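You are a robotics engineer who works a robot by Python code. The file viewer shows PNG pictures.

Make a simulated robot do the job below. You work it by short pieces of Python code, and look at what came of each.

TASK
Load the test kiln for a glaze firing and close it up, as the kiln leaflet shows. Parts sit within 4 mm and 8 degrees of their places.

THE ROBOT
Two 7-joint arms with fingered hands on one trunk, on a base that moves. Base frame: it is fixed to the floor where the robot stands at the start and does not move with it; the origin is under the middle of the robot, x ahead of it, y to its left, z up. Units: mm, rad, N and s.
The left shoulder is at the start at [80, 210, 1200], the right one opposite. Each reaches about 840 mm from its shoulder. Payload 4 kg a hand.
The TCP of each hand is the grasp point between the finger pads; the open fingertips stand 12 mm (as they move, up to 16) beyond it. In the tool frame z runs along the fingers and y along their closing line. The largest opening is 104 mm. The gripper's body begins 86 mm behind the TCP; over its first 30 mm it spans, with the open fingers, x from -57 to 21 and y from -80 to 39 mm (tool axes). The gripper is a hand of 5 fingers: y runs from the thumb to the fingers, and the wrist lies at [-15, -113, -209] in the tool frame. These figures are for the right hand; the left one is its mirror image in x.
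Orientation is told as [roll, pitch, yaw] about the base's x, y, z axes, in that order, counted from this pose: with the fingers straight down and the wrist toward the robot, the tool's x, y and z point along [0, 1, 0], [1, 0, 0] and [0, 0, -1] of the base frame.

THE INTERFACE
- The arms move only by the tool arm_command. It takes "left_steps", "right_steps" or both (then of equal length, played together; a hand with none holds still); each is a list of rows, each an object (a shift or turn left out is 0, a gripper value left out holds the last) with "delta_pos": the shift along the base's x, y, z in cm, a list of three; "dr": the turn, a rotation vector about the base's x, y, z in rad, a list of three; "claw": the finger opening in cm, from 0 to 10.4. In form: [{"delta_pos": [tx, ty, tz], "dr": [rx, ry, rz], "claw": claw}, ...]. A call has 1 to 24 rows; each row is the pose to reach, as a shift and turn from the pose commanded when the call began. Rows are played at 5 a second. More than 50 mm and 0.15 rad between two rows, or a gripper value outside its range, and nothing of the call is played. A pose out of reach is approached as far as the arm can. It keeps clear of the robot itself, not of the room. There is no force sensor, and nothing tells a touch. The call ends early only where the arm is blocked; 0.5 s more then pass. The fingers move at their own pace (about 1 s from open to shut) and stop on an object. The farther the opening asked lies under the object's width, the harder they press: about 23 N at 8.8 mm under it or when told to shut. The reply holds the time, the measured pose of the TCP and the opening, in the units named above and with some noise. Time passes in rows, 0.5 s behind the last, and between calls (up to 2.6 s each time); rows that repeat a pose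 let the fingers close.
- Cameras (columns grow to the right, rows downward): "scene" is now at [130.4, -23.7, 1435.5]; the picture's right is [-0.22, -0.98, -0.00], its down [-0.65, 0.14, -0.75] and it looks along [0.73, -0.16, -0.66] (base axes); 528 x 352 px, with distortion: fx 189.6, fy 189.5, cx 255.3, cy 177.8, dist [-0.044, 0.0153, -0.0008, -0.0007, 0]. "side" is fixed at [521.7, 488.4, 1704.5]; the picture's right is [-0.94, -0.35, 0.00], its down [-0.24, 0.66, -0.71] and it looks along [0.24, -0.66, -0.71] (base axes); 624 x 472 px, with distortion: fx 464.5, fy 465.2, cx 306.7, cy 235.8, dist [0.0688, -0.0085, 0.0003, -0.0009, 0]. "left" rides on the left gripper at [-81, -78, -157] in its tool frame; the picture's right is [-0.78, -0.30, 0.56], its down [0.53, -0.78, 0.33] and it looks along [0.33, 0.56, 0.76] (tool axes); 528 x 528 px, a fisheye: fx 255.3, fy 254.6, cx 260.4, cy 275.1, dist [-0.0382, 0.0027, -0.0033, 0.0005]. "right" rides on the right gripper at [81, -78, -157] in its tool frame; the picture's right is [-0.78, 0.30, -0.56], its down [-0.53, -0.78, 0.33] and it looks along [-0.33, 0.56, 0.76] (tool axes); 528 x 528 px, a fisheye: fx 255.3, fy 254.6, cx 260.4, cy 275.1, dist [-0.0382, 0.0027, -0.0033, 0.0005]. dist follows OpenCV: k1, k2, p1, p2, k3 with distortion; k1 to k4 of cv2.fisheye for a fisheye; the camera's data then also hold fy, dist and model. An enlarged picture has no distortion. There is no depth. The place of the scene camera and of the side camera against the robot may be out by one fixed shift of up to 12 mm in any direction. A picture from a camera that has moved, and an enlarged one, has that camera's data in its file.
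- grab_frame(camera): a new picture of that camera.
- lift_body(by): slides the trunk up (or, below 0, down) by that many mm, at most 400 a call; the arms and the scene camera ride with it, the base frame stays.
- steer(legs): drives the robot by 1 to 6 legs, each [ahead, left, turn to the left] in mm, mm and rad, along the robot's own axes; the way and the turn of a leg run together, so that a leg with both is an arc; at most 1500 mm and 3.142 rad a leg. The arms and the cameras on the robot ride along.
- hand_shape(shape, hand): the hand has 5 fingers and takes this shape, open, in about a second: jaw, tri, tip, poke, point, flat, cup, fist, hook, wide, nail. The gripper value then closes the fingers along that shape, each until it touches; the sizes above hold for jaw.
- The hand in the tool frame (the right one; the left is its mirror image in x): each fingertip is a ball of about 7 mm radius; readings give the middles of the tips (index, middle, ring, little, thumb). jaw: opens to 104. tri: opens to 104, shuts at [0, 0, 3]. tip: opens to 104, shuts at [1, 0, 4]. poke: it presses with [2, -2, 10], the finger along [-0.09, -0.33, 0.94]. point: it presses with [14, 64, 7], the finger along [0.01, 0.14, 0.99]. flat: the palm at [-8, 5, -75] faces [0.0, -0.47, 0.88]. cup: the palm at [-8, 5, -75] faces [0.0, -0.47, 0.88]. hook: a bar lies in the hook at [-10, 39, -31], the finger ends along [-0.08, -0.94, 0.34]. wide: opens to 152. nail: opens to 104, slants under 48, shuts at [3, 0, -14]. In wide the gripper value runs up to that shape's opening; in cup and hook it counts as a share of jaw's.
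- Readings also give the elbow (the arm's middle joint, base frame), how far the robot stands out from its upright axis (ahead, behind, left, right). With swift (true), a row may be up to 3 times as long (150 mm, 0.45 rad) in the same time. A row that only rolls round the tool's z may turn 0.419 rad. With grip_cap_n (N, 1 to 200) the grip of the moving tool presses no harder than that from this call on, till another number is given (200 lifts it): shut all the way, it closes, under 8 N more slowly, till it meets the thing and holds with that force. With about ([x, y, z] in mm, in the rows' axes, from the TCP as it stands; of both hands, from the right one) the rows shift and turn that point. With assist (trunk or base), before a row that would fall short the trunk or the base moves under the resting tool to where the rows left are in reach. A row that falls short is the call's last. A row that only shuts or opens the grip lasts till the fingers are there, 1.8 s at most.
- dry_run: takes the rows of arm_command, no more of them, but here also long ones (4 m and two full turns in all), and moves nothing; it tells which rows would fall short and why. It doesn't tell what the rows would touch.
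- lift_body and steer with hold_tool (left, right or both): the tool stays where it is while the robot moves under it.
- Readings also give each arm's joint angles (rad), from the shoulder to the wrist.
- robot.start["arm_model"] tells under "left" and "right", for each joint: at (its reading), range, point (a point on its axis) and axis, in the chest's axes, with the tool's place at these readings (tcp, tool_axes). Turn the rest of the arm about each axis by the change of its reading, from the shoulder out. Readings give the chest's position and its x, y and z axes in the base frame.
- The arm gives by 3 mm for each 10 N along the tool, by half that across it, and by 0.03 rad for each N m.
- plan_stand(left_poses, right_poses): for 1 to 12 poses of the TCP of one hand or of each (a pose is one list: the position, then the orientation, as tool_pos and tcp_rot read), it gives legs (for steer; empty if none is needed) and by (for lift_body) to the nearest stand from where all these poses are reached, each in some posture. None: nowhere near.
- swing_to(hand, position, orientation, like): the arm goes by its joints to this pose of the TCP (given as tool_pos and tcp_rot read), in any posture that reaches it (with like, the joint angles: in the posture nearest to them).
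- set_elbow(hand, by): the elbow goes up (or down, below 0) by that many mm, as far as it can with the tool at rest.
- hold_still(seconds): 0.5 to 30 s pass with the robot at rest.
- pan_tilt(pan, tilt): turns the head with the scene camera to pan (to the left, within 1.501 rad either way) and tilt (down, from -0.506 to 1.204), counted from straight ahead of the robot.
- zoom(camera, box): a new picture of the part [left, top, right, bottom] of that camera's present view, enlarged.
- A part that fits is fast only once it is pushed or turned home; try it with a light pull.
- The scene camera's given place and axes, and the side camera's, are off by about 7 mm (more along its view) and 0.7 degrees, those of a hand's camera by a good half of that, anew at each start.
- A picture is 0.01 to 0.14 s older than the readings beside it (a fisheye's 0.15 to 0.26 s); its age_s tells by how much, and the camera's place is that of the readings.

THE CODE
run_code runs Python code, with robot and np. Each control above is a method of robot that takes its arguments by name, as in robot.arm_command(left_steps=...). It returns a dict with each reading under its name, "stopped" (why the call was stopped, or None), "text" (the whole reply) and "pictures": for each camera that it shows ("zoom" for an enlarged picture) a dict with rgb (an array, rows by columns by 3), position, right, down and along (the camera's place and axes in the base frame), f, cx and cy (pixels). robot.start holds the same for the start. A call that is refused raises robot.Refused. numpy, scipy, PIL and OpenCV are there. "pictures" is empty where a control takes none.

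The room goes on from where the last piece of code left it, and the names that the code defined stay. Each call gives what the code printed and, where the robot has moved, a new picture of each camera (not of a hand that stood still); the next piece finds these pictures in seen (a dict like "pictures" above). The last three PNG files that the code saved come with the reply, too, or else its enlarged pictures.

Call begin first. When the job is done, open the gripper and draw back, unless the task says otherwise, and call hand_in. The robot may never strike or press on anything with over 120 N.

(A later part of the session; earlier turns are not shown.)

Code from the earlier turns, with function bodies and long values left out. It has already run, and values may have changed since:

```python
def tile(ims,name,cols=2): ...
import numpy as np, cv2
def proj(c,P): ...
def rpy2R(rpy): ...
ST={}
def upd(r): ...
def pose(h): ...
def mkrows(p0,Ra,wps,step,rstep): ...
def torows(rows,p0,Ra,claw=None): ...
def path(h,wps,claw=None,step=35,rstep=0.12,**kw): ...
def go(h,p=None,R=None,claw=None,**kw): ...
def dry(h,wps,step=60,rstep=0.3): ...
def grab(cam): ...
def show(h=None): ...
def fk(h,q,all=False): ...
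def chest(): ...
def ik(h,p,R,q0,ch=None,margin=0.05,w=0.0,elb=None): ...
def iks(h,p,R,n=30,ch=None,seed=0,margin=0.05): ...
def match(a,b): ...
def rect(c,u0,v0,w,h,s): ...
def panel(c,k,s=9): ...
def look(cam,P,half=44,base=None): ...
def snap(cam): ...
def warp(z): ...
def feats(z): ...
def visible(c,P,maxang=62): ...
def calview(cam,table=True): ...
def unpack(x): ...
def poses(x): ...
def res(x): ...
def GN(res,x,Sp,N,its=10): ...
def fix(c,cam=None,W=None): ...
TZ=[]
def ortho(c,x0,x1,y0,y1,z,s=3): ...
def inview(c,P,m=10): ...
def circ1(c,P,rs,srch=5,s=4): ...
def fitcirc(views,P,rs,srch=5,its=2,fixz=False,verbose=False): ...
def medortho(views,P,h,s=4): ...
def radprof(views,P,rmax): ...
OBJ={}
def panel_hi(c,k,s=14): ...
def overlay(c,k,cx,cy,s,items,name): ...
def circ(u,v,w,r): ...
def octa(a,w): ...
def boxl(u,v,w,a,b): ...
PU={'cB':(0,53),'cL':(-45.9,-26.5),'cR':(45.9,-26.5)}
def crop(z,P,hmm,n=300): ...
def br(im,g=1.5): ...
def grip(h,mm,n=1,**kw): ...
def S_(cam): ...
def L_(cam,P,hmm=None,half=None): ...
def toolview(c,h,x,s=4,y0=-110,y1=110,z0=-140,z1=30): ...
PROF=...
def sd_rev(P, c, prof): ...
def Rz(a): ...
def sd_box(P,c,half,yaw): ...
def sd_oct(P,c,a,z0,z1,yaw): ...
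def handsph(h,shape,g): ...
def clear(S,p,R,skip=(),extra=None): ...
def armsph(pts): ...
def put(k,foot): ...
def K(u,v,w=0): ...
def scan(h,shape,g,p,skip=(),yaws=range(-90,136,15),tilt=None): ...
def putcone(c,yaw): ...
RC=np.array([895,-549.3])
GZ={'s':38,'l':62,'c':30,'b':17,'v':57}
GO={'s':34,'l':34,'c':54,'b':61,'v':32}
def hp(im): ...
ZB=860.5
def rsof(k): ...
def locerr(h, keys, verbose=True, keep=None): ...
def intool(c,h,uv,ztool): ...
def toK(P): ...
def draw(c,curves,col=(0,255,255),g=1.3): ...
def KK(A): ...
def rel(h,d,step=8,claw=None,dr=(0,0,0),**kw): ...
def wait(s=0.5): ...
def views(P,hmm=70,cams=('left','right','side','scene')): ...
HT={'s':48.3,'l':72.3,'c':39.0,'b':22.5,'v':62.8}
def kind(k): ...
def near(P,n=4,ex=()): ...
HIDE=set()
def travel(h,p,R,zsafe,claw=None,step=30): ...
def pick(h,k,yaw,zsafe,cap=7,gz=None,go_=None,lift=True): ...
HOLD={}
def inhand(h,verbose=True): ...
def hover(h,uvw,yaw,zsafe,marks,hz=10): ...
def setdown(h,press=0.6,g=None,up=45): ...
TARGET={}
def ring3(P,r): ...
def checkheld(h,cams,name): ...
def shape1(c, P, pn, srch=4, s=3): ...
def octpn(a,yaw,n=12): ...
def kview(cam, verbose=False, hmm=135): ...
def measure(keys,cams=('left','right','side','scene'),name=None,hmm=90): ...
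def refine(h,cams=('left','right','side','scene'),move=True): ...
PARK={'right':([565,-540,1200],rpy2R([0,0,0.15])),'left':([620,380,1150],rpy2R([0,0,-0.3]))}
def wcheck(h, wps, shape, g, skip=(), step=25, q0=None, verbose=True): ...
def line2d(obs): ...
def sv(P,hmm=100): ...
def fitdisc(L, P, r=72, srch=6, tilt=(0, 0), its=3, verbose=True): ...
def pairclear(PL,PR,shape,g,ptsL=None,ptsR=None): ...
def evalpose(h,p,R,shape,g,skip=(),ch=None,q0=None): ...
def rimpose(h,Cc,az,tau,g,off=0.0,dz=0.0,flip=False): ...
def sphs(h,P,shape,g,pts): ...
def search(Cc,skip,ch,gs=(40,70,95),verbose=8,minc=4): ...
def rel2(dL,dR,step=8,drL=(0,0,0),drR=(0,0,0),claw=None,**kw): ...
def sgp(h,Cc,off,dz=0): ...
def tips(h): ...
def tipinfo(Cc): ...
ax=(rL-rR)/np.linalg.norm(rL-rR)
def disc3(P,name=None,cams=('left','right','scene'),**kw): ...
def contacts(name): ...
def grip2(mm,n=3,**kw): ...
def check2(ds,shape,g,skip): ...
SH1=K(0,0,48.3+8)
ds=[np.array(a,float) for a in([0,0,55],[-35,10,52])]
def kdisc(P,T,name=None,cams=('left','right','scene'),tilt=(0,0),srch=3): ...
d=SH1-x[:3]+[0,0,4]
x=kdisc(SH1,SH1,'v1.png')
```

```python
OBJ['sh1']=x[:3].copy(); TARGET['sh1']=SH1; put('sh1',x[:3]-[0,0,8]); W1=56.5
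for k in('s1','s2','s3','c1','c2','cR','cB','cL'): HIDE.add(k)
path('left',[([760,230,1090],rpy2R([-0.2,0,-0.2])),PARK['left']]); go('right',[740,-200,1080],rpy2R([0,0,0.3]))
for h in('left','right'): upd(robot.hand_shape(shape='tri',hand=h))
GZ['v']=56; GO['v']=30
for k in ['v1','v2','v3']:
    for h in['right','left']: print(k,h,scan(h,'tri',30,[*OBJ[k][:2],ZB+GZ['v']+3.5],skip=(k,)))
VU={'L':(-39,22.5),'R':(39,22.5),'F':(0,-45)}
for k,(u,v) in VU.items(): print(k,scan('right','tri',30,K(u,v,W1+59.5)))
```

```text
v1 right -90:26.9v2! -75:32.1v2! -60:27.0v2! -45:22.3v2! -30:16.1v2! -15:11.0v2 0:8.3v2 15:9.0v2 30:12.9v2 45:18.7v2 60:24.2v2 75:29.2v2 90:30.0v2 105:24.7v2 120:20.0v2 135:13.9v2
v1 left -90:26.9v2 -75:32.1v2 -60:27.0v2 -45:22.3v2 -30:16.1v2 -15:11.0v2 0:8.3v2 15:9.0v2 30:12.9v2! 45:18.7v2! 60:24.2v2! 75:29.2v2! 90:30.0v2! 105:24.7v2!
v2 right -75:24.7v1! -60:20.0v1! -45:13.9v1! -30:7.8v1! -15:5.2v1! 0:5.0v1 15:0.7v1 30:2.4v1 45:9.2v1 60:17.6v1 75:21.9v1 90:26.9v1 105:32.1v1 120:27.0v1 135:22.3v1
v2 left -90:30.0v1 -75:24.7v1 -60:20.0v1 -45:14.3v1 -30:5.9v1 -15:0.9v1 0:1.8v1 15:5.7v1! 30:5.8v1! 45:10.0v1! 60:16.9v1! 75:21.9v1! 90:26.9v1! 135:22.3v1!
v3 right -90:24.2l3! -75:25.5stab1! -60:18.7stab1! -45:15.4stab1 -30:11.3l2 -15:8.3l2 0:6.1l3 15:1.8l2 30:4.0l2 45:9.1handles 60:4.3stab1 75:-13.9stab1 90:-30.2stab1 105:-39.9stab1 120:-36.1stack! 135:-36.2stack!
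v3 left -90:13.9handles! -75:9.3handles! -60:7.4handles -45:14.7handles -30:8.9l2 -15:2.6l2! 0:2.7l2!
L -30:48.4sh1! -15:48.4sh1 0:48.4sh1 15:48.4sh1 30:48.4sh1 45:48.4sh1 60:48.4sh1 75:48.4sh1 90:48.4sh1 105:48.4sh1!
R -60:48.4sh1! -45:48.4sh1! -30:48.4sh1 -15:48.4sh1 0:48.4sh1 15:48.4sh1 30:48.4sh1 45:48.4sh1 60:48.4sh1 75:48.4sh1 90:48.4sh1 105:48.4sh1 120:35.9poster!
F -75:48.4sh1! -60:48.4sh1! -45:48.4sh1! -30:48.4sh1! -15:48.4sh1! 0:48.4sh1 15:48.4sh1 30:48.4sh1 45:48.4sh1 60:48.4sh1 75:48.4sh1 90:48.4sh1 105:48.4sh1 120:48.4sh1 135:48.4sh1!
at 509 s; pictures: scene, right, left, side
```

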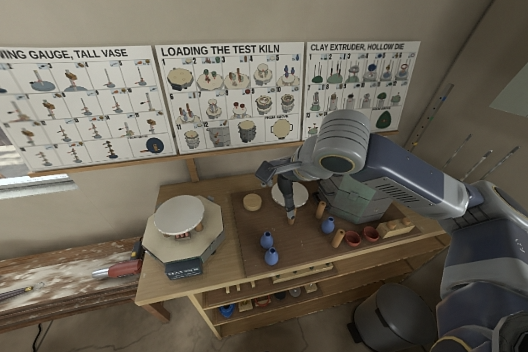

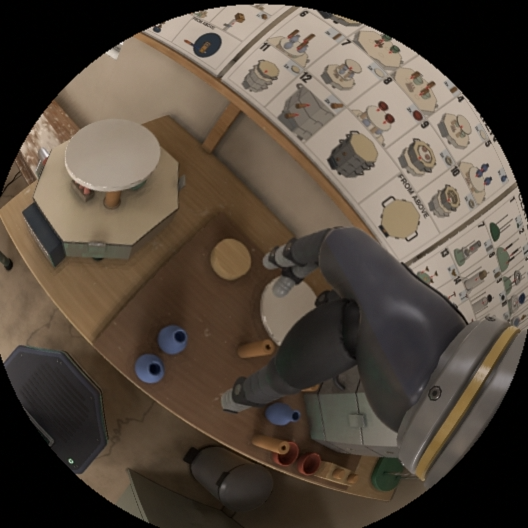

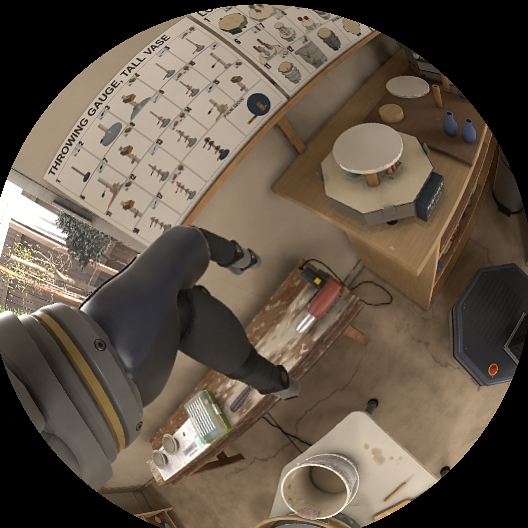

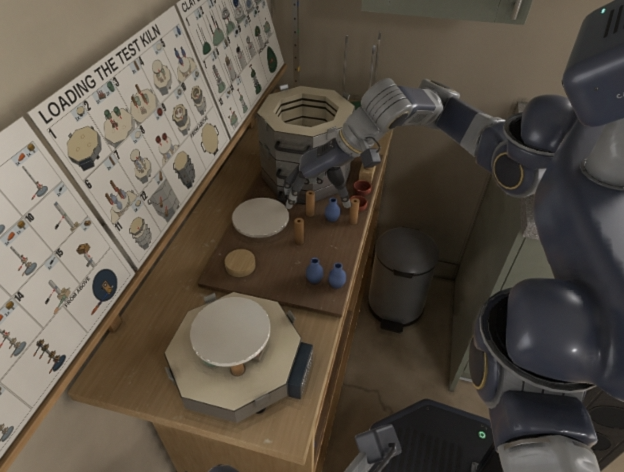

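```python
_handsph=handsph
HELD={'left':None,'right':None}
def handsph(h,shape,g):
    S=_handsph(h,shape,g)
    if HELD[h]:
        t=kind(HOLD[h]['k']); pz,pr=np.array(PROF[t]).T; dz=HOLD[h]['dz']; ex=[]
        for w in np.arange(3,HT[t],6.0):
            r_=np.interp(w,pz,pr)
            for a in np.arange(8)*np.pi/4: ex.append([(r_-3)*np.cos(a),(r_-3)*np.sin(a),dz-w,3])
        S=np.vstack([S,ex])
    return S
def travel(h,p,R,zsafe,claw=None,step=30,via=(),minc=3):
    p0,Ra=pose(h); z=max(zsafe,p[2]); wp=[]
    if p0[2]<z-1: wp.append((np.r_[p0[:2],z],Ra))
    wp+=list(via)+[(np.r_[p[:2],z],R),(p,R)]
    t=dry(h,wp); assert 'every row' in t,t
    c=wcheck(h,wp,ST[h+'_shape'],claw or ST[h+'_finger_gap'],step=12); assert c>minc
    path(h,wp,claw=claw,step=step); wait()
    assert np.linalg.norm(pose(h)[0]-p)<5,pose(h)[0]
def refine(h,cams=('left','right','side','scene'),move=True):
    H=HOLD[h]; k=H['k']; t=kind(k); top=H['F']+[0,0,H['down']+HT[t]]; obs=[]; s=''
    for cam in cams:
        z=kview(cam)
        if z is None: continue
        zz=L_(cam,top,55); zz['position']=zz['position']+z['E']; Q,q=circ1(zz,top,rsof(k),5)
        s+=f" {cam} shift {z['E'][:2]} top {(Q-top)[:2]} {q:.2f};"
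        if q>{'c':1.45,'b':1.4,'v':1.5}.get(t,1.7) and np.abs(z['E']).max()<3.5: obs.append(zz)
    print(s)
    if len(obs)<2: print('too few'); return 9
    X,e=fitcirc(obs,top,rsof(k),srch=4); d=X-top; print(' top off',d,'res',e)
    if move and np.linalg.norm(d)<5.5 and np.sort(e)[1]<0.7:
        H['down']+=d[2]
        if np.linalg.norm(d[:2])>0.7: rel(h,[-d[0],-d[1],0]); wait()
        return np.linalg.norm(d[:2])
    return 9
def hover2(h,uvw,yaw,zsafe,hz=6,cams=('left','right','side','scene'),name='v2.png',via=()):
    H=HOLD[h]; R=rpy2R([0,0,np.radians(yaw)]); F=K(*uvw); H['F']=F; H['R']=R; HELD[h]=True
    travel(h,F+[0,0,H['dz']+hz+15]-R@[0,1,0],R,zsafe,step=25,via=via); rel(h,[0,0,-15],step=5); wait()
    H['down']=pose(h)[0][2]-H['dz']-F[2]
    d=refine(h,cams)
    if 1.3<d<9: refine(h,cams)
    HELD[h]=None; checkheld(h,cams,name)
a,b=pick('right','v1',60,1010,cap=6); tile([br(a),br(b)],'v1.png')
hover2('right',(*VU['L'],W1),45,1075)
```

```text
clearance (15.6, 'v1', [741.0, -181.0, 945.0]) joint margin 0.46 q [0.91, 1.08, -1.38, 1.87, 1.27, -1.24, -0.21] elbow [ 521. -511. 1057.]
right landmarks [('v1', [0.1, 0.2], 2.02), ('v2', [0.0, -0.0], 2.17), ('l1', [-1.2, 0.6], 3.05)] -> [ 0.3  0.1 -1. ]
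at grasp [0.8 0.1 0.6]
gap 12.8 [[7.5, 12.8, 3.6], [-9.0, 11.9, 3.7], [-25.4, -5.0, -63.9], [-37.3, -6.0, -68.8], [-0.2, -15.0, 3.3]]
gap 11.3
clearance (20.9, 'sh1', [833.0, 112.0, 1057.0]) joint margin 0.56 q [-0.18, 1.57, -1.29, 1.03, 1.17, -1.21, 0.42] elbow [ 674. -256. 1194.]
 left shift [-0.2 -0.1] top [2.5 0.6] 1.97; right shift [ 0.6 -0.6] top [2.2 0.8] 1.84; side shift [-0.1 -0.4] top [1.3 1. ] 1.96; scene shift [ 0.3 -0.2] top [2.5 2.1] 1.30;
 top off [1.7 1.  0.5] res [0.2 0.2 0.6]
 left shift [-0.1 -0.3] top [ 2.3 -1.3] 1.84; right shift [-0.3 -2.1] top [ 0.1 -0.6] 1.76; side shift [-0.  -0.4] top [-0.6 -0.6] 1.95; scene shift [ 0.3 -0.2] top [0.1 1. ] 1.34;
 top off [-0.5 -0.5  0.5] res [1.5 0.2 0.3]
at 542 s; pictures: scene, right, side, v1.png, v2.png
```

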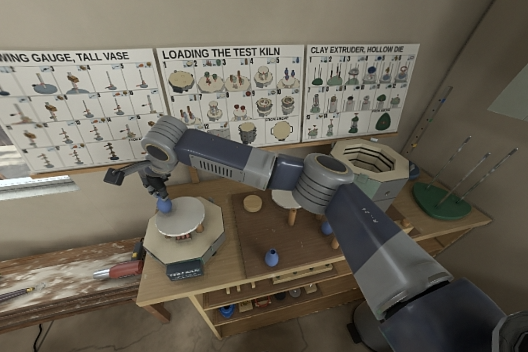

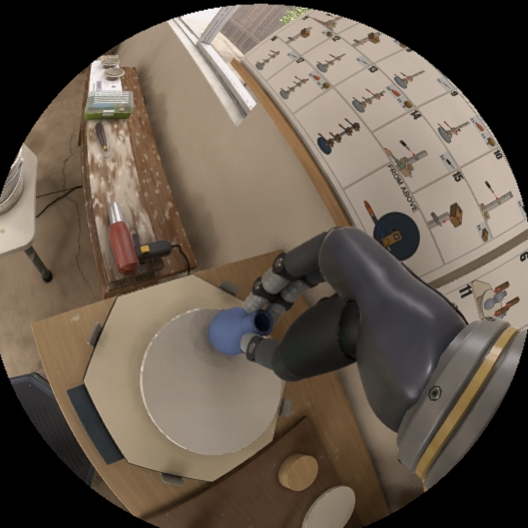

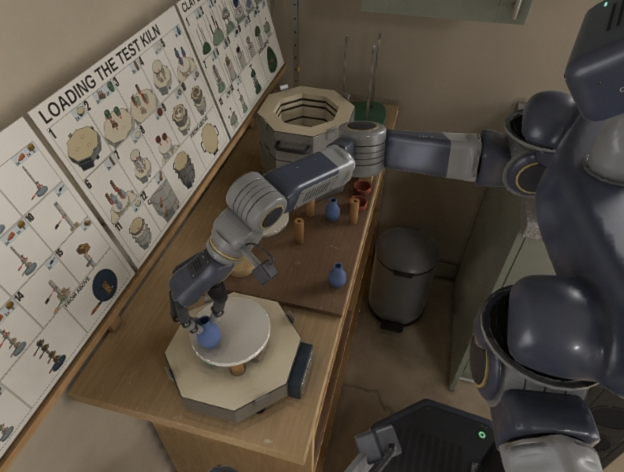

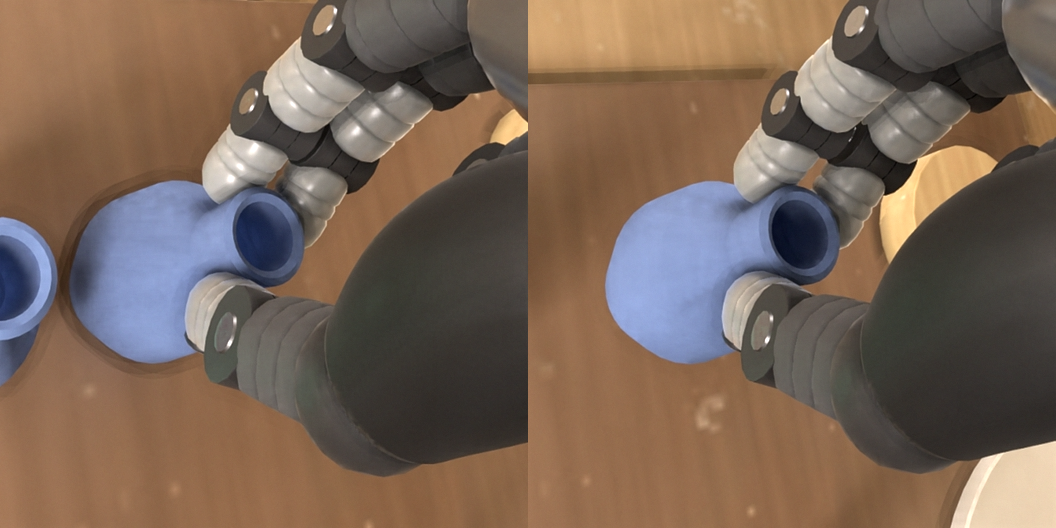

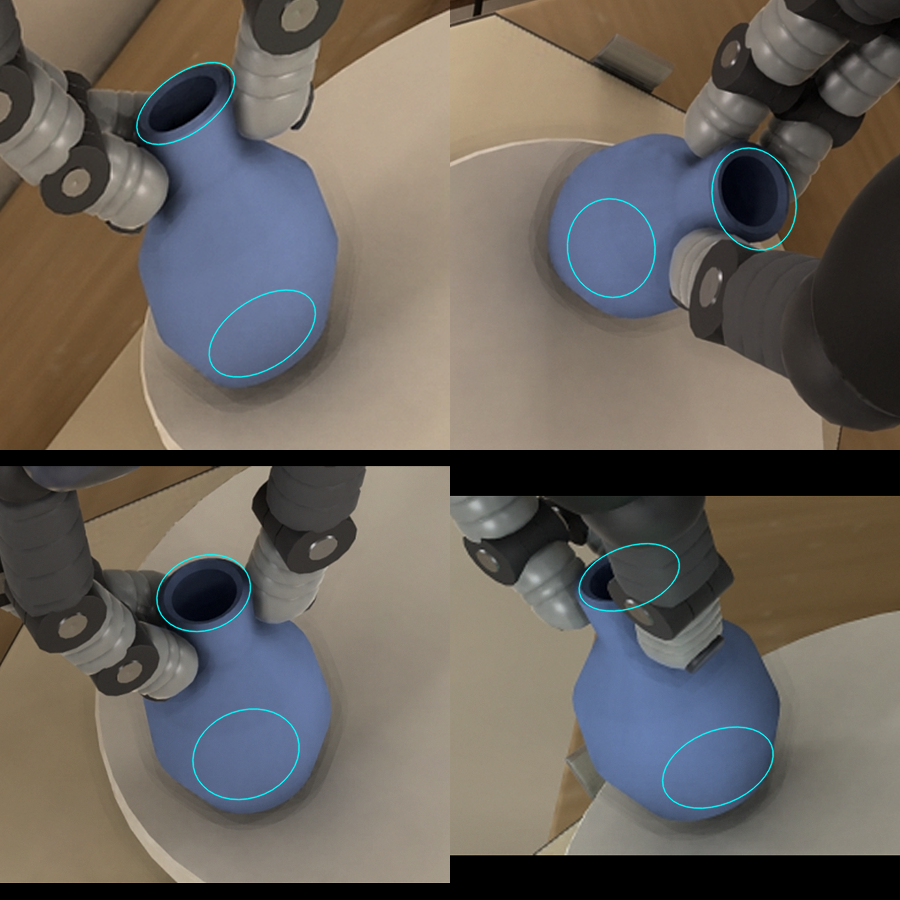

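```python
def colmask(im,t):
    im=im.astype(float); r,g,b=im[...,0],im[...,1],im[...,2]
    if t=='v': return b>1.18*r
    if t=='b': return (r>1.75*g)
    return (r>1.85*b)&(r>1.28*g)
def lateral(L,P,r,t,verbose=True):
    A=[];B=[];s_=np.arange(-r-8,r+8,0.1); txt=''
    for c in L:
        d=P-c['position']; e=np.cross(d,[0,0,1.]); e/=np.linalg.norm(e)
        uv=proj(c,P+s_[:,None]*e).astype(np.float32); m=colmask(cv2.remap(c['rgb'],uv[None,:,0],uv[None,:,1],cv2.INTER_LINEAR)[0],t)
        i0=len(s_)//2
        if not m[i0]: txt+=f" {c['cam']}:hidden"; continue
        a=i0; b=i0
        while a>0 and m[a-1]: a-=1
        while b<len(s_)-1 and m[b+1]: b+=1
        w=(s_[b]-s_[a])/2; o=(s_[b]+s_[a])/2; txt+=f" {c['cam']}: r {w:.1f} o {o:.1f}"
        if abs(w-r)<0.8: A.append(e[:2]); B.append(o)
    if verbose: print(txt)
    if len(A)<2: return None
    A=np.array(A); return np.linalg.solve(A.T@A+0.02*np.eye(2),A.T@np.array(B))
BELLY={'v':(26,20.7),'l':(14,11),'s':(12,11)}
def footfix(h,cams=('left','right','side','scene'),move=True):
    H=HOLD[h]; k=H['k']; t=kind(k); w,r=BELLY[t]; F=H['F']+[0,0,H['down']]; top=F+[0,0,HT[t]]; L=[]; obs=[]
    for cam in cams:
        z=kview(cam)
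        if z is None or np.abs(z['E']).max()>3.5: continue
        zz=L_(cam,F+[0,0,HT[t]/2],70); zz['position']=zz['position']+z['E']; L.append(zz)
        if circ1(zz,top,rsof(k),4)[1]>{'v':1.5}.get(t,1.7): obs.append(zz)
    o=lateral(L,F+[0,0,w],r,t); X,e=fitcirc(obs,top,rsof(k),srch=4,fixz=True); dt=(X-top)[:2]
    if o is None: print('no belly; top',dt); return
    f=o+(o-dt)*w/(HT[t]-w); print('top',dt,'belly',o,'foot',f)
    if move and 0.7<np.linalg.norm(f)<7: rel(h,[-f[0],-f[1],0]); wait()
    return f
footfix('right')
a=setdown('right',press=0.2,g=29,up=50); go('right',[760,-100,1110],rpy2R([0,0,0.6])); wait()
L=measure(['v1'],name='v3.png')
```

```text
left: r 19.3 o -0.0 right: r 13.4 o -6.2 side: r 19.3 o 0.7 scene: r 19.3 o -1.7
no belly; top [-0.5  0.2]
down [-1.6  0.3 -1.2]
v1 error (u,v) [-0.7 -0.8] res [0.1 0.6 0.3 0.1]
at 563 s; pictures: scene, right, side, v3.png
```

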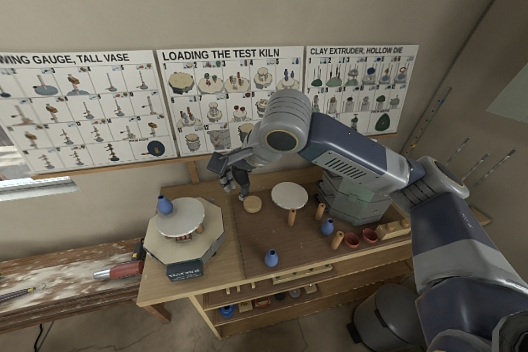

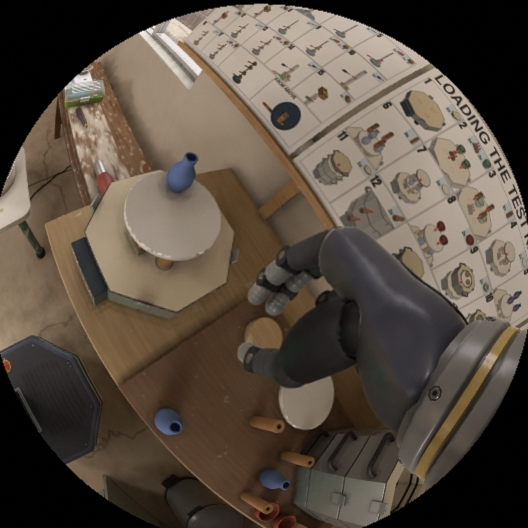

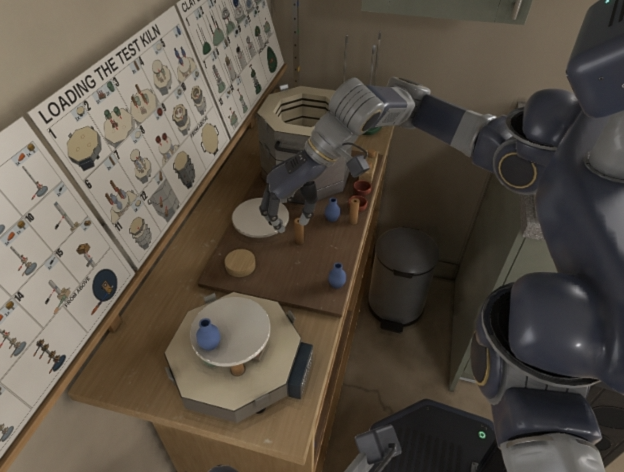

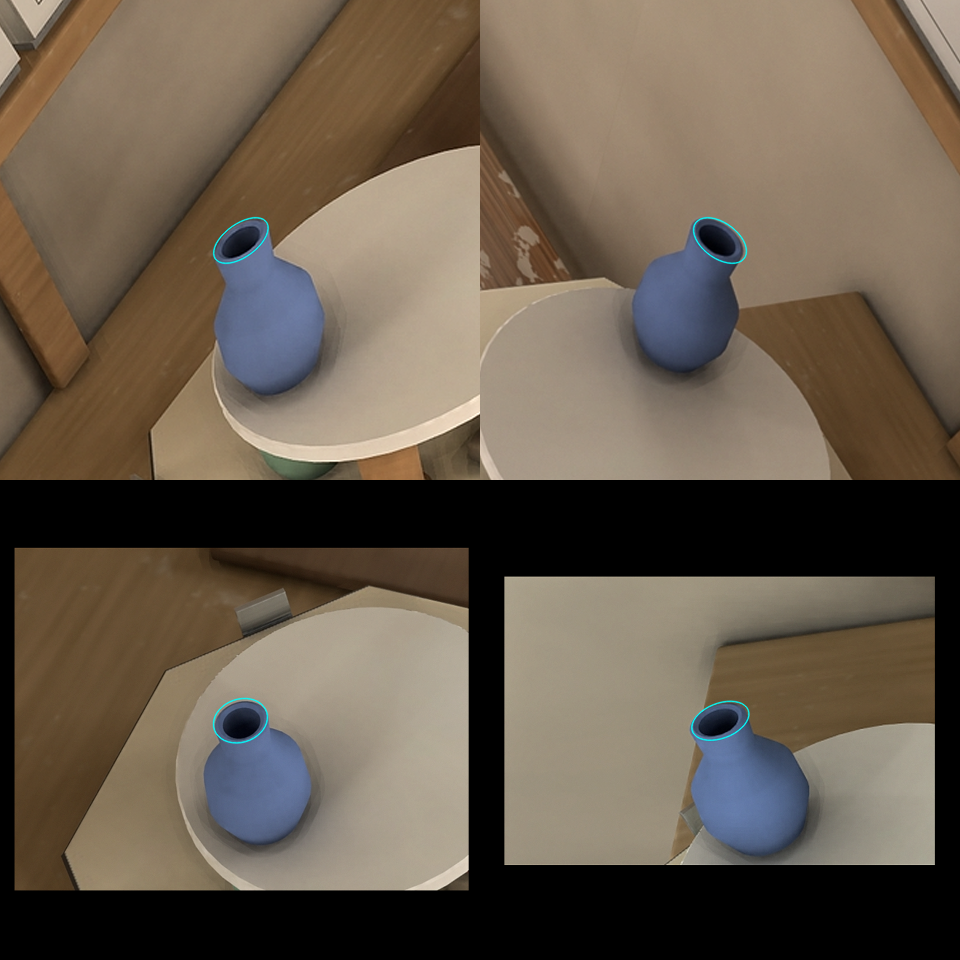

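```python
BELLY['v']=(26,19.3); PROF['v']=[(0,12),(12,17.5),(24,19.7),(38,18),(50,9),(62.8,10)]
print(scan('right','tri',30,[*OBJ['v3'][:2],ZB+59.5],skip=('v3',),yaws=range(-55,-10,5)))
a,b=pick('right','v3',-38,1000,cap=6); tile([br(a),br(b)],'v1.png')
print(scan('right','tri',30,K(*VU['R'],W1+59.5)))
hover2('right',(*VU['R'],W1),15,1085,via=[([790,-200,1085],rpy2R([0,0,0]))]); footfix('right')
```

```text
-55:16.7stab1 -50:15.6stab1 -45:15.4stab1 -40:15.4l2 -35:13.2l2 -30:11.3l2 -25:9.8l2 -20:8.8l2 -15:8.3l2
clearance (15.4, 'v3', [766.0, -395.0, 945.0]) joint margin 0.29 q [1.17, 1.18, -1.56, 1.96, 0.58, -1.61, 1.36] elbow [ 466. -554. 1101.]
right landmarks [('v3', [0.5, 0.9], 2.09), ('l3', [0.7, 0.9], 3.02), ('l2', [0.0, 0.8], 3.13), ('b1', [0.5, 1.2], 1.27)] -> [ 0.4  0.4 -0.8]
at grasp [-1.6  0.3 -1.2]
gap 9.2 [[8.4, 13.4, 3.9], [-8.3, 13.6, 4.4], [-25.3, -5.6, -65.1], [-36.3, -7.6, -69.9], [-0.4, -13.7, 2.8]]
gap 9.4
-60:34.7v1! -45:39.7v1! -30:44.6v1 -15:48.4sh1 0:48.4sh1 15:46.1v1 30:40.7v1 45:36.5v1 60:31.8v1 75:29.6v1 90:26.9v1 105:23.4v1 120:24.9v1!
clearance (20.9, 'sh1', [839.0, 35.0, 1057.0]) joint margin 0.14 q [-0.05, 1.56, -1.34, 1.26, 0.94, -1.45, 1.02] elbow [ 676. -297. 1200.]
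 left shift [-0.1 -0.3] top [ 5.  -3.8] 1.41; right shift [-1.6 -2. ] top [ 3.6 -1.8] 1.68; side shift [-0.1 -0.4] top [ 1.8 -2. ] 1.73; scene shift [ 0.2 -0.3] top [-4.1  0.6] 1.19;
 top off [ 0.6 -0.   3.5] res [0.5 0.5]
 left: r 19.1 o 0.5 right: r 14.2 o -4.9 side: r 19.4 o -0.0 scene: r 19.3 o -0.3
top [1.1 0.1] belly [-0.4  0.1] foot [-1.5  0.2]
at 602 s; pictures: scene, right, side, v1.png, v2.png
```

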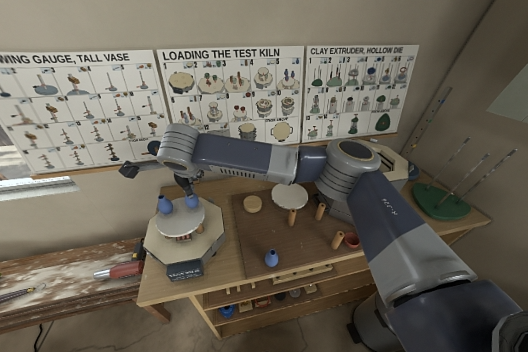

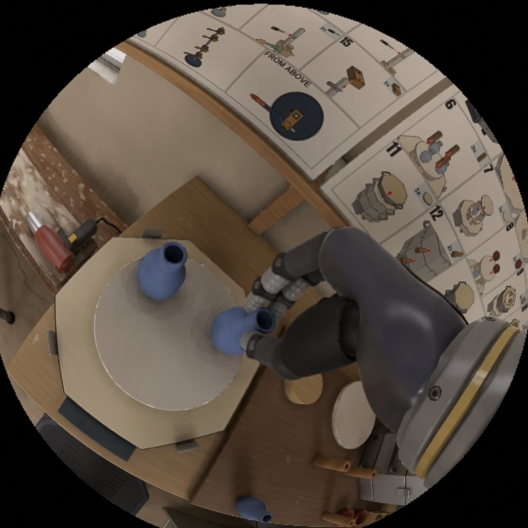

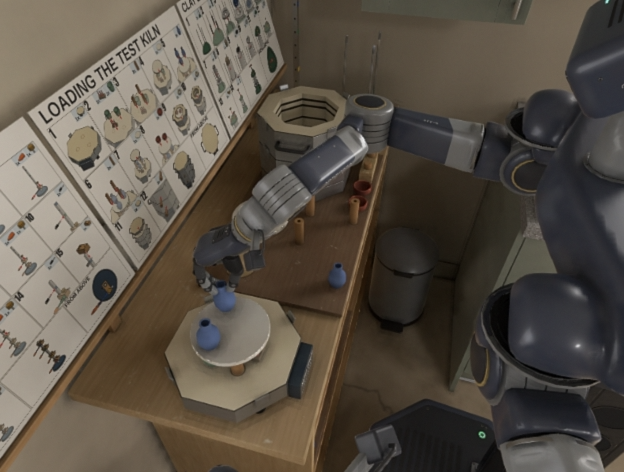

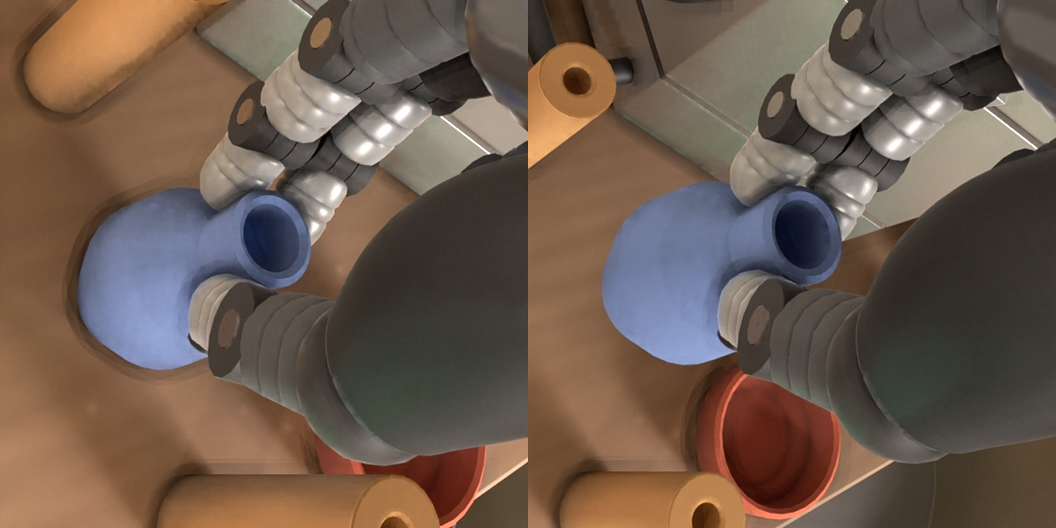

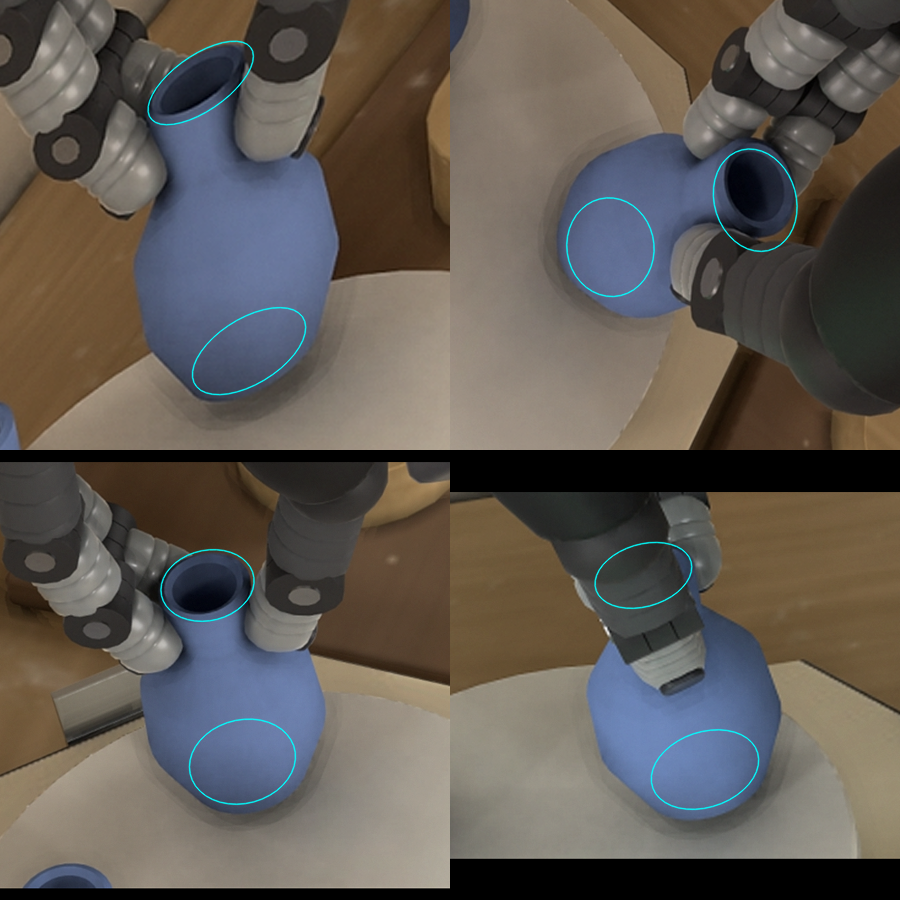

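```python
a=setdown('right',press=-0.3,g=29,up=50); go('right',[760,-100,1110],rpy2R([0,0,0.6])); wait()
L=measure(['v1','v3'],name='v3.png')
a,b=pick('right','v2',55,1000,cap=6)
print(scan('right','tri',30,K(*VU['F'],W1+59.5)))
hover2('right',(*VU['F'],W1),60,1070,via=[([700,-80,1070],rpy2R([0,0,1.0]))]); footfix('right')
```

```text
down [ 0.1 -0.8 -1.4]
v1 error (u,v) [-0.8 -0.8] res [0.5 0.3 0.2 0.2]
v3 error (u,v) [0.1 2. ] res [0.3 0.2 0.3 0.2]
clearance (15.5, 'v2', [687.0, -185.0, 945.0]) joint margin 0.44 q [1.09, 1.13, -1.6, 2.09, 1.16, -1.11, 0.02] elbow [ 486. -540. 1092.]
right landmarks [('v2', [1.1, 0.2], 2.01), ('l1', [1.5, 0.1], 1.75), ('l2', [1.4, -0.6], 2.22)] -> [0.6 0.2 0.6]
at grasp [-0.2 -0.   0.7]
gap 11.0 [[9.3, 13.6, 4.0], [-8.9, 13.8, 3.8], [-25.1, -5.7, -64.2], [-36.9, -6.0, -70.2], [-0.2, -12.3, 3.1]]
gap 12.0
-75:38.0v3! -60:32.9v3! -45:30.7v3! -30:28.0v3! -15:24.6v3 0:26.0v3 15:28.6v1 30:26.3v1 45:22.8v1 60:24.2v1 75:29.4v1 90:37.1v1 105:39.6v1 120:39.6v3 135:34.5v3!
clearance (20.9, 'sh1', [769.0, 68.0, 1057.0]) joint margin 0.45 q [0.06, 1.52, -1.33, 1.39, 1.3, -1.17, 0.29] elbow [ 672. -326. 1198.]
 left shift [-0.2 -0.4] top [ 2.6 -0.6] 1.83; right shift [-0.4 -0.2] top [1.2 0.5] 1.83; side shift [-0.1 -0.5] top [1.3 0.1] 1.88; scene shift [ 0.3 -0.2] top [2.  1.4] 1.64;
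 top off [0.9 0.8 1.2] res [0.4 0.7 0.1 0. ]
 left: r 19.3 o 1.0 right: r 13.4 o -5.0 side: r 11.8 o 9.0 scene: r 19.4 o 0.5
top [0.1 0. ] belly [-0.6 -0.8] foot [-1.1 -1.4]
at 647 s; pictures: scene, right, side, v3.png, v2.png
```

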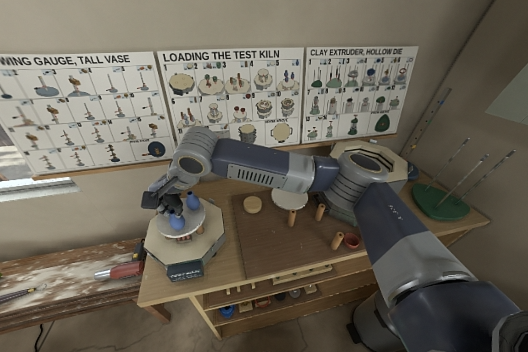

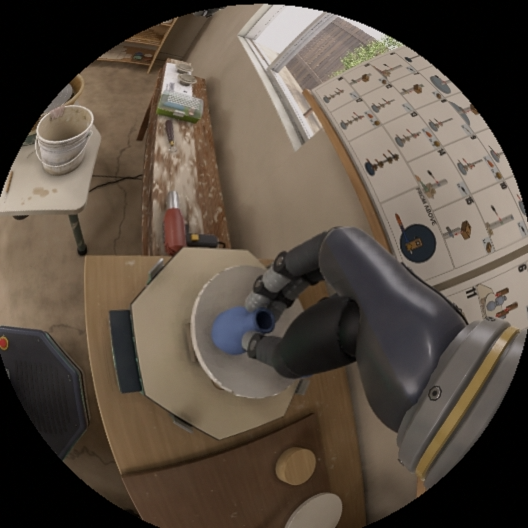

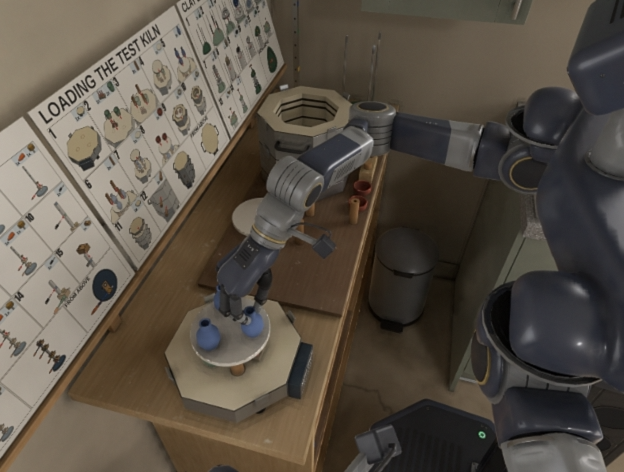

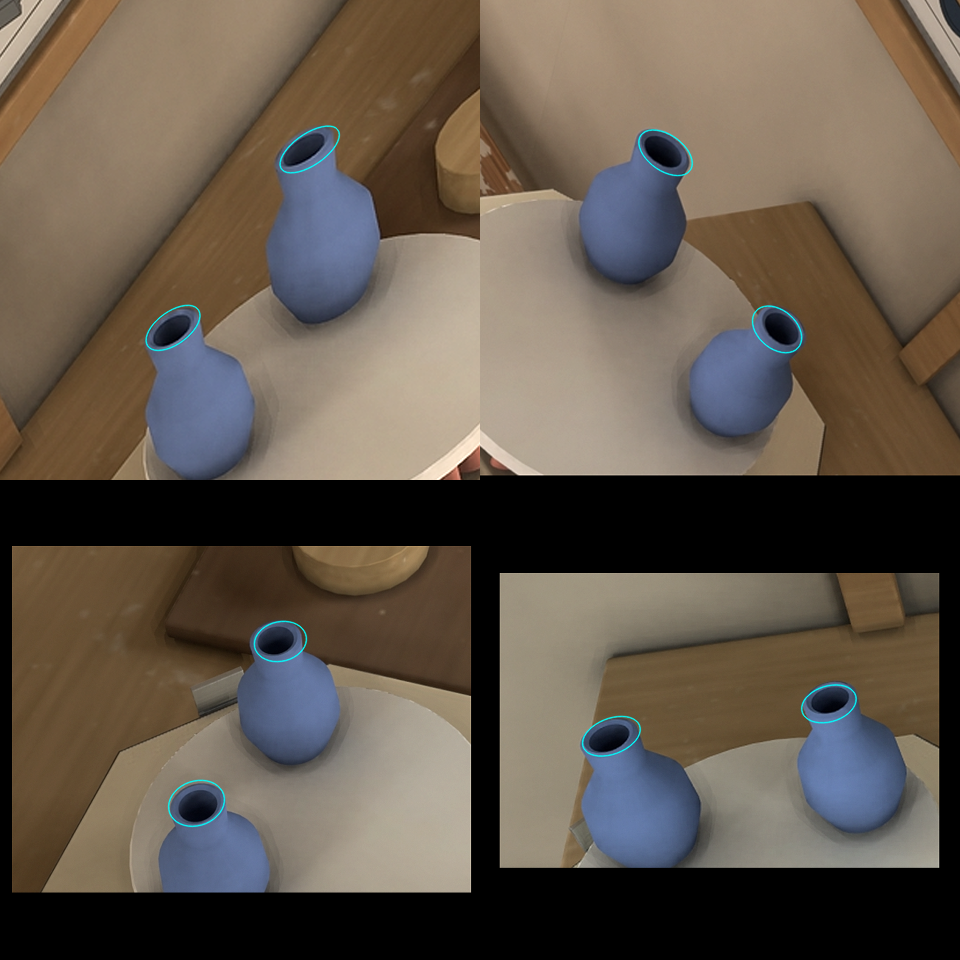

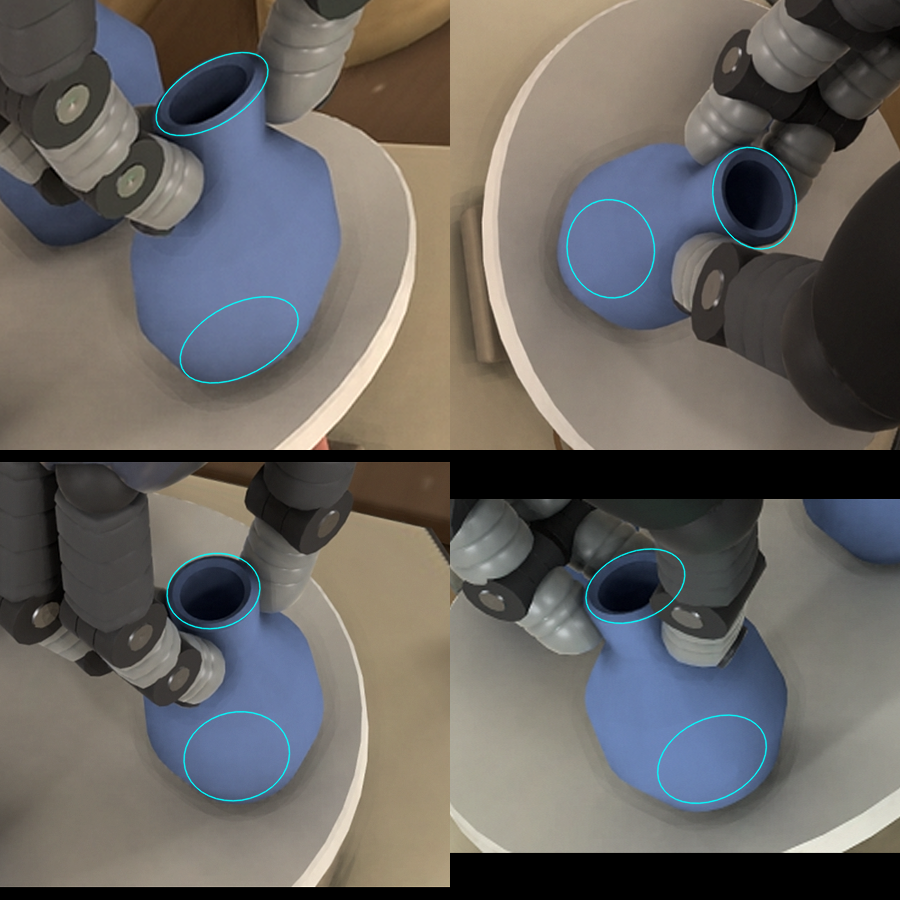

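```python
a=setdown('right',press=0.0,g=29,up=50); go('right',[750,-100,1120],rpy2R([0,0,0.6])); wait()
L=measure(['v1','v2','v3'],name='v3.png',hmm=100)
for k,(u,v) in PU.items():
    for h in['right','left']: print(k,h,scan(h,'tri',30,K(u,v,W1+GZ['l']+3.5)))
for k in ['l1','l2','l3']:
    for h in['right','left']: print(k,h,scan(h,'tri',32,[*OBJ[k][:2],ZB+GZ['l']+3.5],skip=(k,)))
```

```text
down [ 0.6 -1.4 -0.7]
v1 error (u,v) [-0.7 -0.7] res [0.3 0.1 0.3 0.1]
v2 error (u,v) [0.6 0.3] res [0.2 0.1 0.3 0.1]
v3 error (u,v) [0.2 2. ] res [0.4 0.1 0.2 0.1]
cB right -45:8.1v1! -30:10.0v1! -15:14.5v1 0:20.6v1 15:17.4v3 30:11.6v3 45:7.6v3 60:6.4v3 75:8.2v3 90:10.5v1! 105:6.9v1!
cB left -90:5.6v3 -75:10.0v3 -60:9.2v1 -45:8.1v1 -30:10.0v1 -15:14.5v1 0:20.6v1 15:17.4v3 30:11.6v3 45:7.6v3! 60:6.4v3! 75:8.2v3! 90:9.9v1! 105:-10.9poster! 120:-25.8poster!
cL right -45:8.8v1! -30:5.2v1 -15:5.2v1 0:4.4v1 15:2.3v1 30:4.7v1 45:10.5v1 60:8.8v2 75:7.6v2 90:9.5v2 105:13.9v2 120:19.9v2!
cL left -90:6.0v2 -75:7.0v2 -60:11.4v2 -45:8.2v1 -30:3.3v1 -15:2.5v1 0:5.6v1 15:4.7v1 30:6.1v1! 45:10.7v1! 60:8.8v2! 75:7.6v2! 90:9.5v2! 105:13.9v2! 120:19.9v2! 135:17.0v1!
cR right -75:7.5v2! -60:6.7v2! -45:8.9v2! -30:11.2v3! -15:7.7v3 0:7.6v3 15:5.5v3 30:4.6v3 45:7.1v3 60:12.8v3 75:8.6v2 90:5.1v2 105:5.4v2 120:4.3v2 135:2.4v2!
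cR left -90:11.2v2 -75:7.5v2 -60:6.7v2 -45:8.9v2 -30:10.4v3 -15:5.7v3 0:4.5v3 15:6.9v3 30:7.3v3! 45:8.6v3! 60:13.1v3! 75:7.9v2! 90:3.3v2! 105:2.7v2! 120:5.9v2!
l1 right -90:39.1sh2! -75:35.1sh2! -60:32.2sh2! -45:30.6sh2 -30:30.3sh2 -15:31.3sh2 0:30.5sh2 15:30.4sh2 30:31.6sh2 45:34.0sh2 60:25.7handles 75:12.2handles 90:2.9stab1 105:4.4stab1 120:10.5stab1 135:6.0stack!
l1 left -90:39.1sh2 -75:35.1sh2 -60:32.2sh2 -45:30.6sh2 -30:30.3sh2 -15:31.3sh2 0:30.5sh2 15:30.4sh2 30:23.3stab1!
l2 right -90:-11.6handles! -75:-18.6handles! -60:-24.5handles -45:-22.5handles -30:-32.2handles -15:-22.4handles 0:-26.1handles 15:-36.0handles 30:-33.1handles 45:-34.8handles 60:-42.0stab1 75:-44.0stack 90:-44.0stack 105:-44.0stack 120:-44.0stack! 135:-41.8stack!
l2 left -60:-27.2handles! -45:-28.1handles! -30:-22.3handles! -15:-21.9handles!
l3 right -90:33.4b1! -75:33.2b1! -60:33.0b1! -45:33.6b1 -30:35.0b1 -15:16.0counter 0:-14.4counter 15:-14.9counter 30:-0.4counter 45:15.5counter 60:35.6b1 75:32.2stack 90:12.5stack 105:0.3stab1 120:-19.6stab1! 135:-22.7stab1!
l3 left -90:33.4b1 -75:33.2b1 -60:33.0b1 -45:33.6b1 -30:35.0b1 -15:37.4b1 0:40.8b1! 15:44.8b1!
at 659 s; pictures: scene, right, side, v3.png
```

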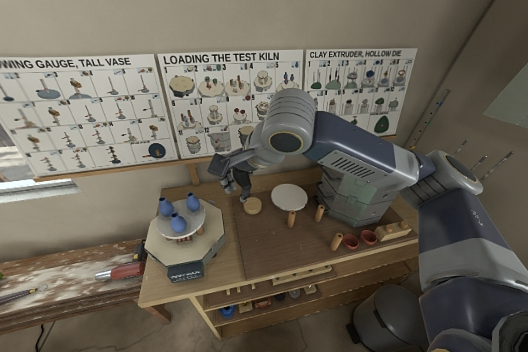

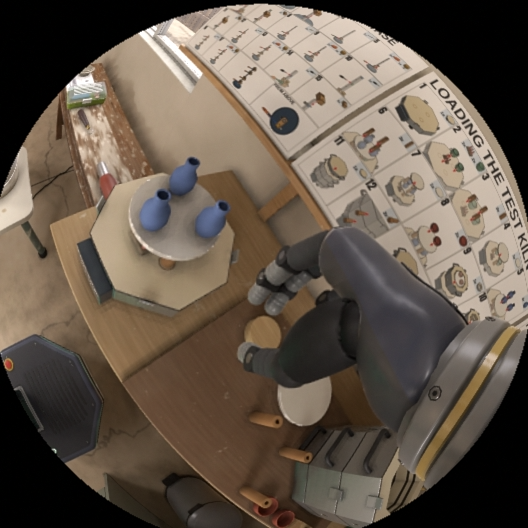

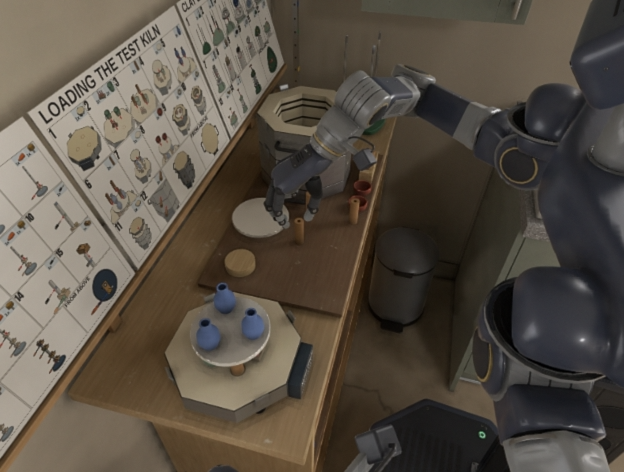

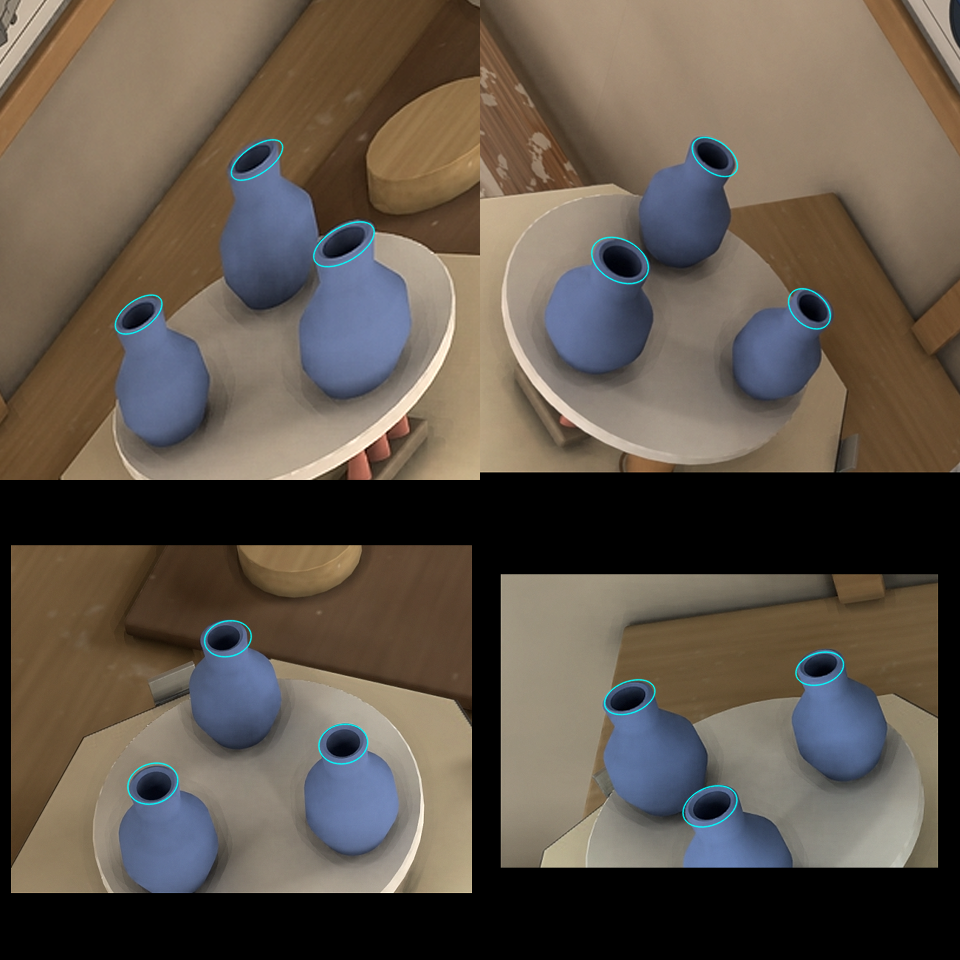

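```python
print(ST['chest position'],ST['trunk travel left (down, up)'])
rz2=[z for z in TZ if z['P']==(880,-540,1080)]
best=None
for zt in(1070,1071,1072,1073,1074):
    rr=[shape1(z,np.r_[RC,zt],np.vstack([octpn(118.3,0.083),octpn(79,0.083)]),srch=5) for z in rz2 if z['cam'] in('side','scene') or z['v'] in (11,0)]
    Q=np.array([r[0][:2] for r in rr]); print(zt,np.median(Q,0),Q.std(0))
def RF(c,yaw):
    return lambda A: np.array([np.r_[c[:2],0]+Rz(yaw)@[p[1],-p[0],p[2]] for p in A])
def handle(side,z): return [(side*120,-40,z),(side*143,-40,z),(side*149,-34,z),(side*149,34,z),(side*143,40,z),(side*120,40,z)]
rf=RF(RC,0.083)
cur=[rf(octa(120,z)) for z in(860.5,900,986,1072)]+[rf(handle(s,z)) for s in(-1,1) for z in(880,962,1048)]
zs=[z for z in TZ if inview(z,[880,-400,960],30)]
print([(i,z['v'],z['cam']) for i,z in enumerate(zs)])
S_('side'); a=L_('side',[880,-480,970],170); S_('right'); b=L_('right',[880,-430,960],130); S_('scene'); c=L_('scene',[880,-520,970],200)
tile([draw(crop(a,[880,-480,970],170,700),cur),draw(crop(c,[880,-520,970],200,700),cur)],'v1.png')
```

```text
[297.6, -82.5, 1221.1] [-596.0, 244.0]
1070 [ 896.5 -551.8] [0.7 0.4]
1071 [ 895.5 -550.5] [0.2 0.2]
1072 [ 894.4 -549.4] [0.4 0.4]
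1073 [ 893.9 -548.2] [1.7 2.2]
1074 [ 893.2 -546.8] [1.8 2.6]
[(0, 5, 'right'), (1, 5, 'right'), (2, 5, 'right'), (3, 6, 'right'), (4, 9, 'right'), (5, 10, 'right'), (6, 10, 'right'), (7, 13, 'left'), (8, 14, 'left'), (9, 14, 'left'), (10, 14, 'left'), (11, 14, 'left'), (12, 14, 'left'), (13, 17, 'left'), (14, 17, 'left'), (15, 17, 'left'), (16, 17, 'left'), (17, 19, 'left'), (18, 19, 'left'), (19, 19, 'left'), (20, 19, 'left'), (21, 20, 'left'), (22, 21, 'left'), (23, 21, 'left')]
at 662 s; pictures: v1.png
```

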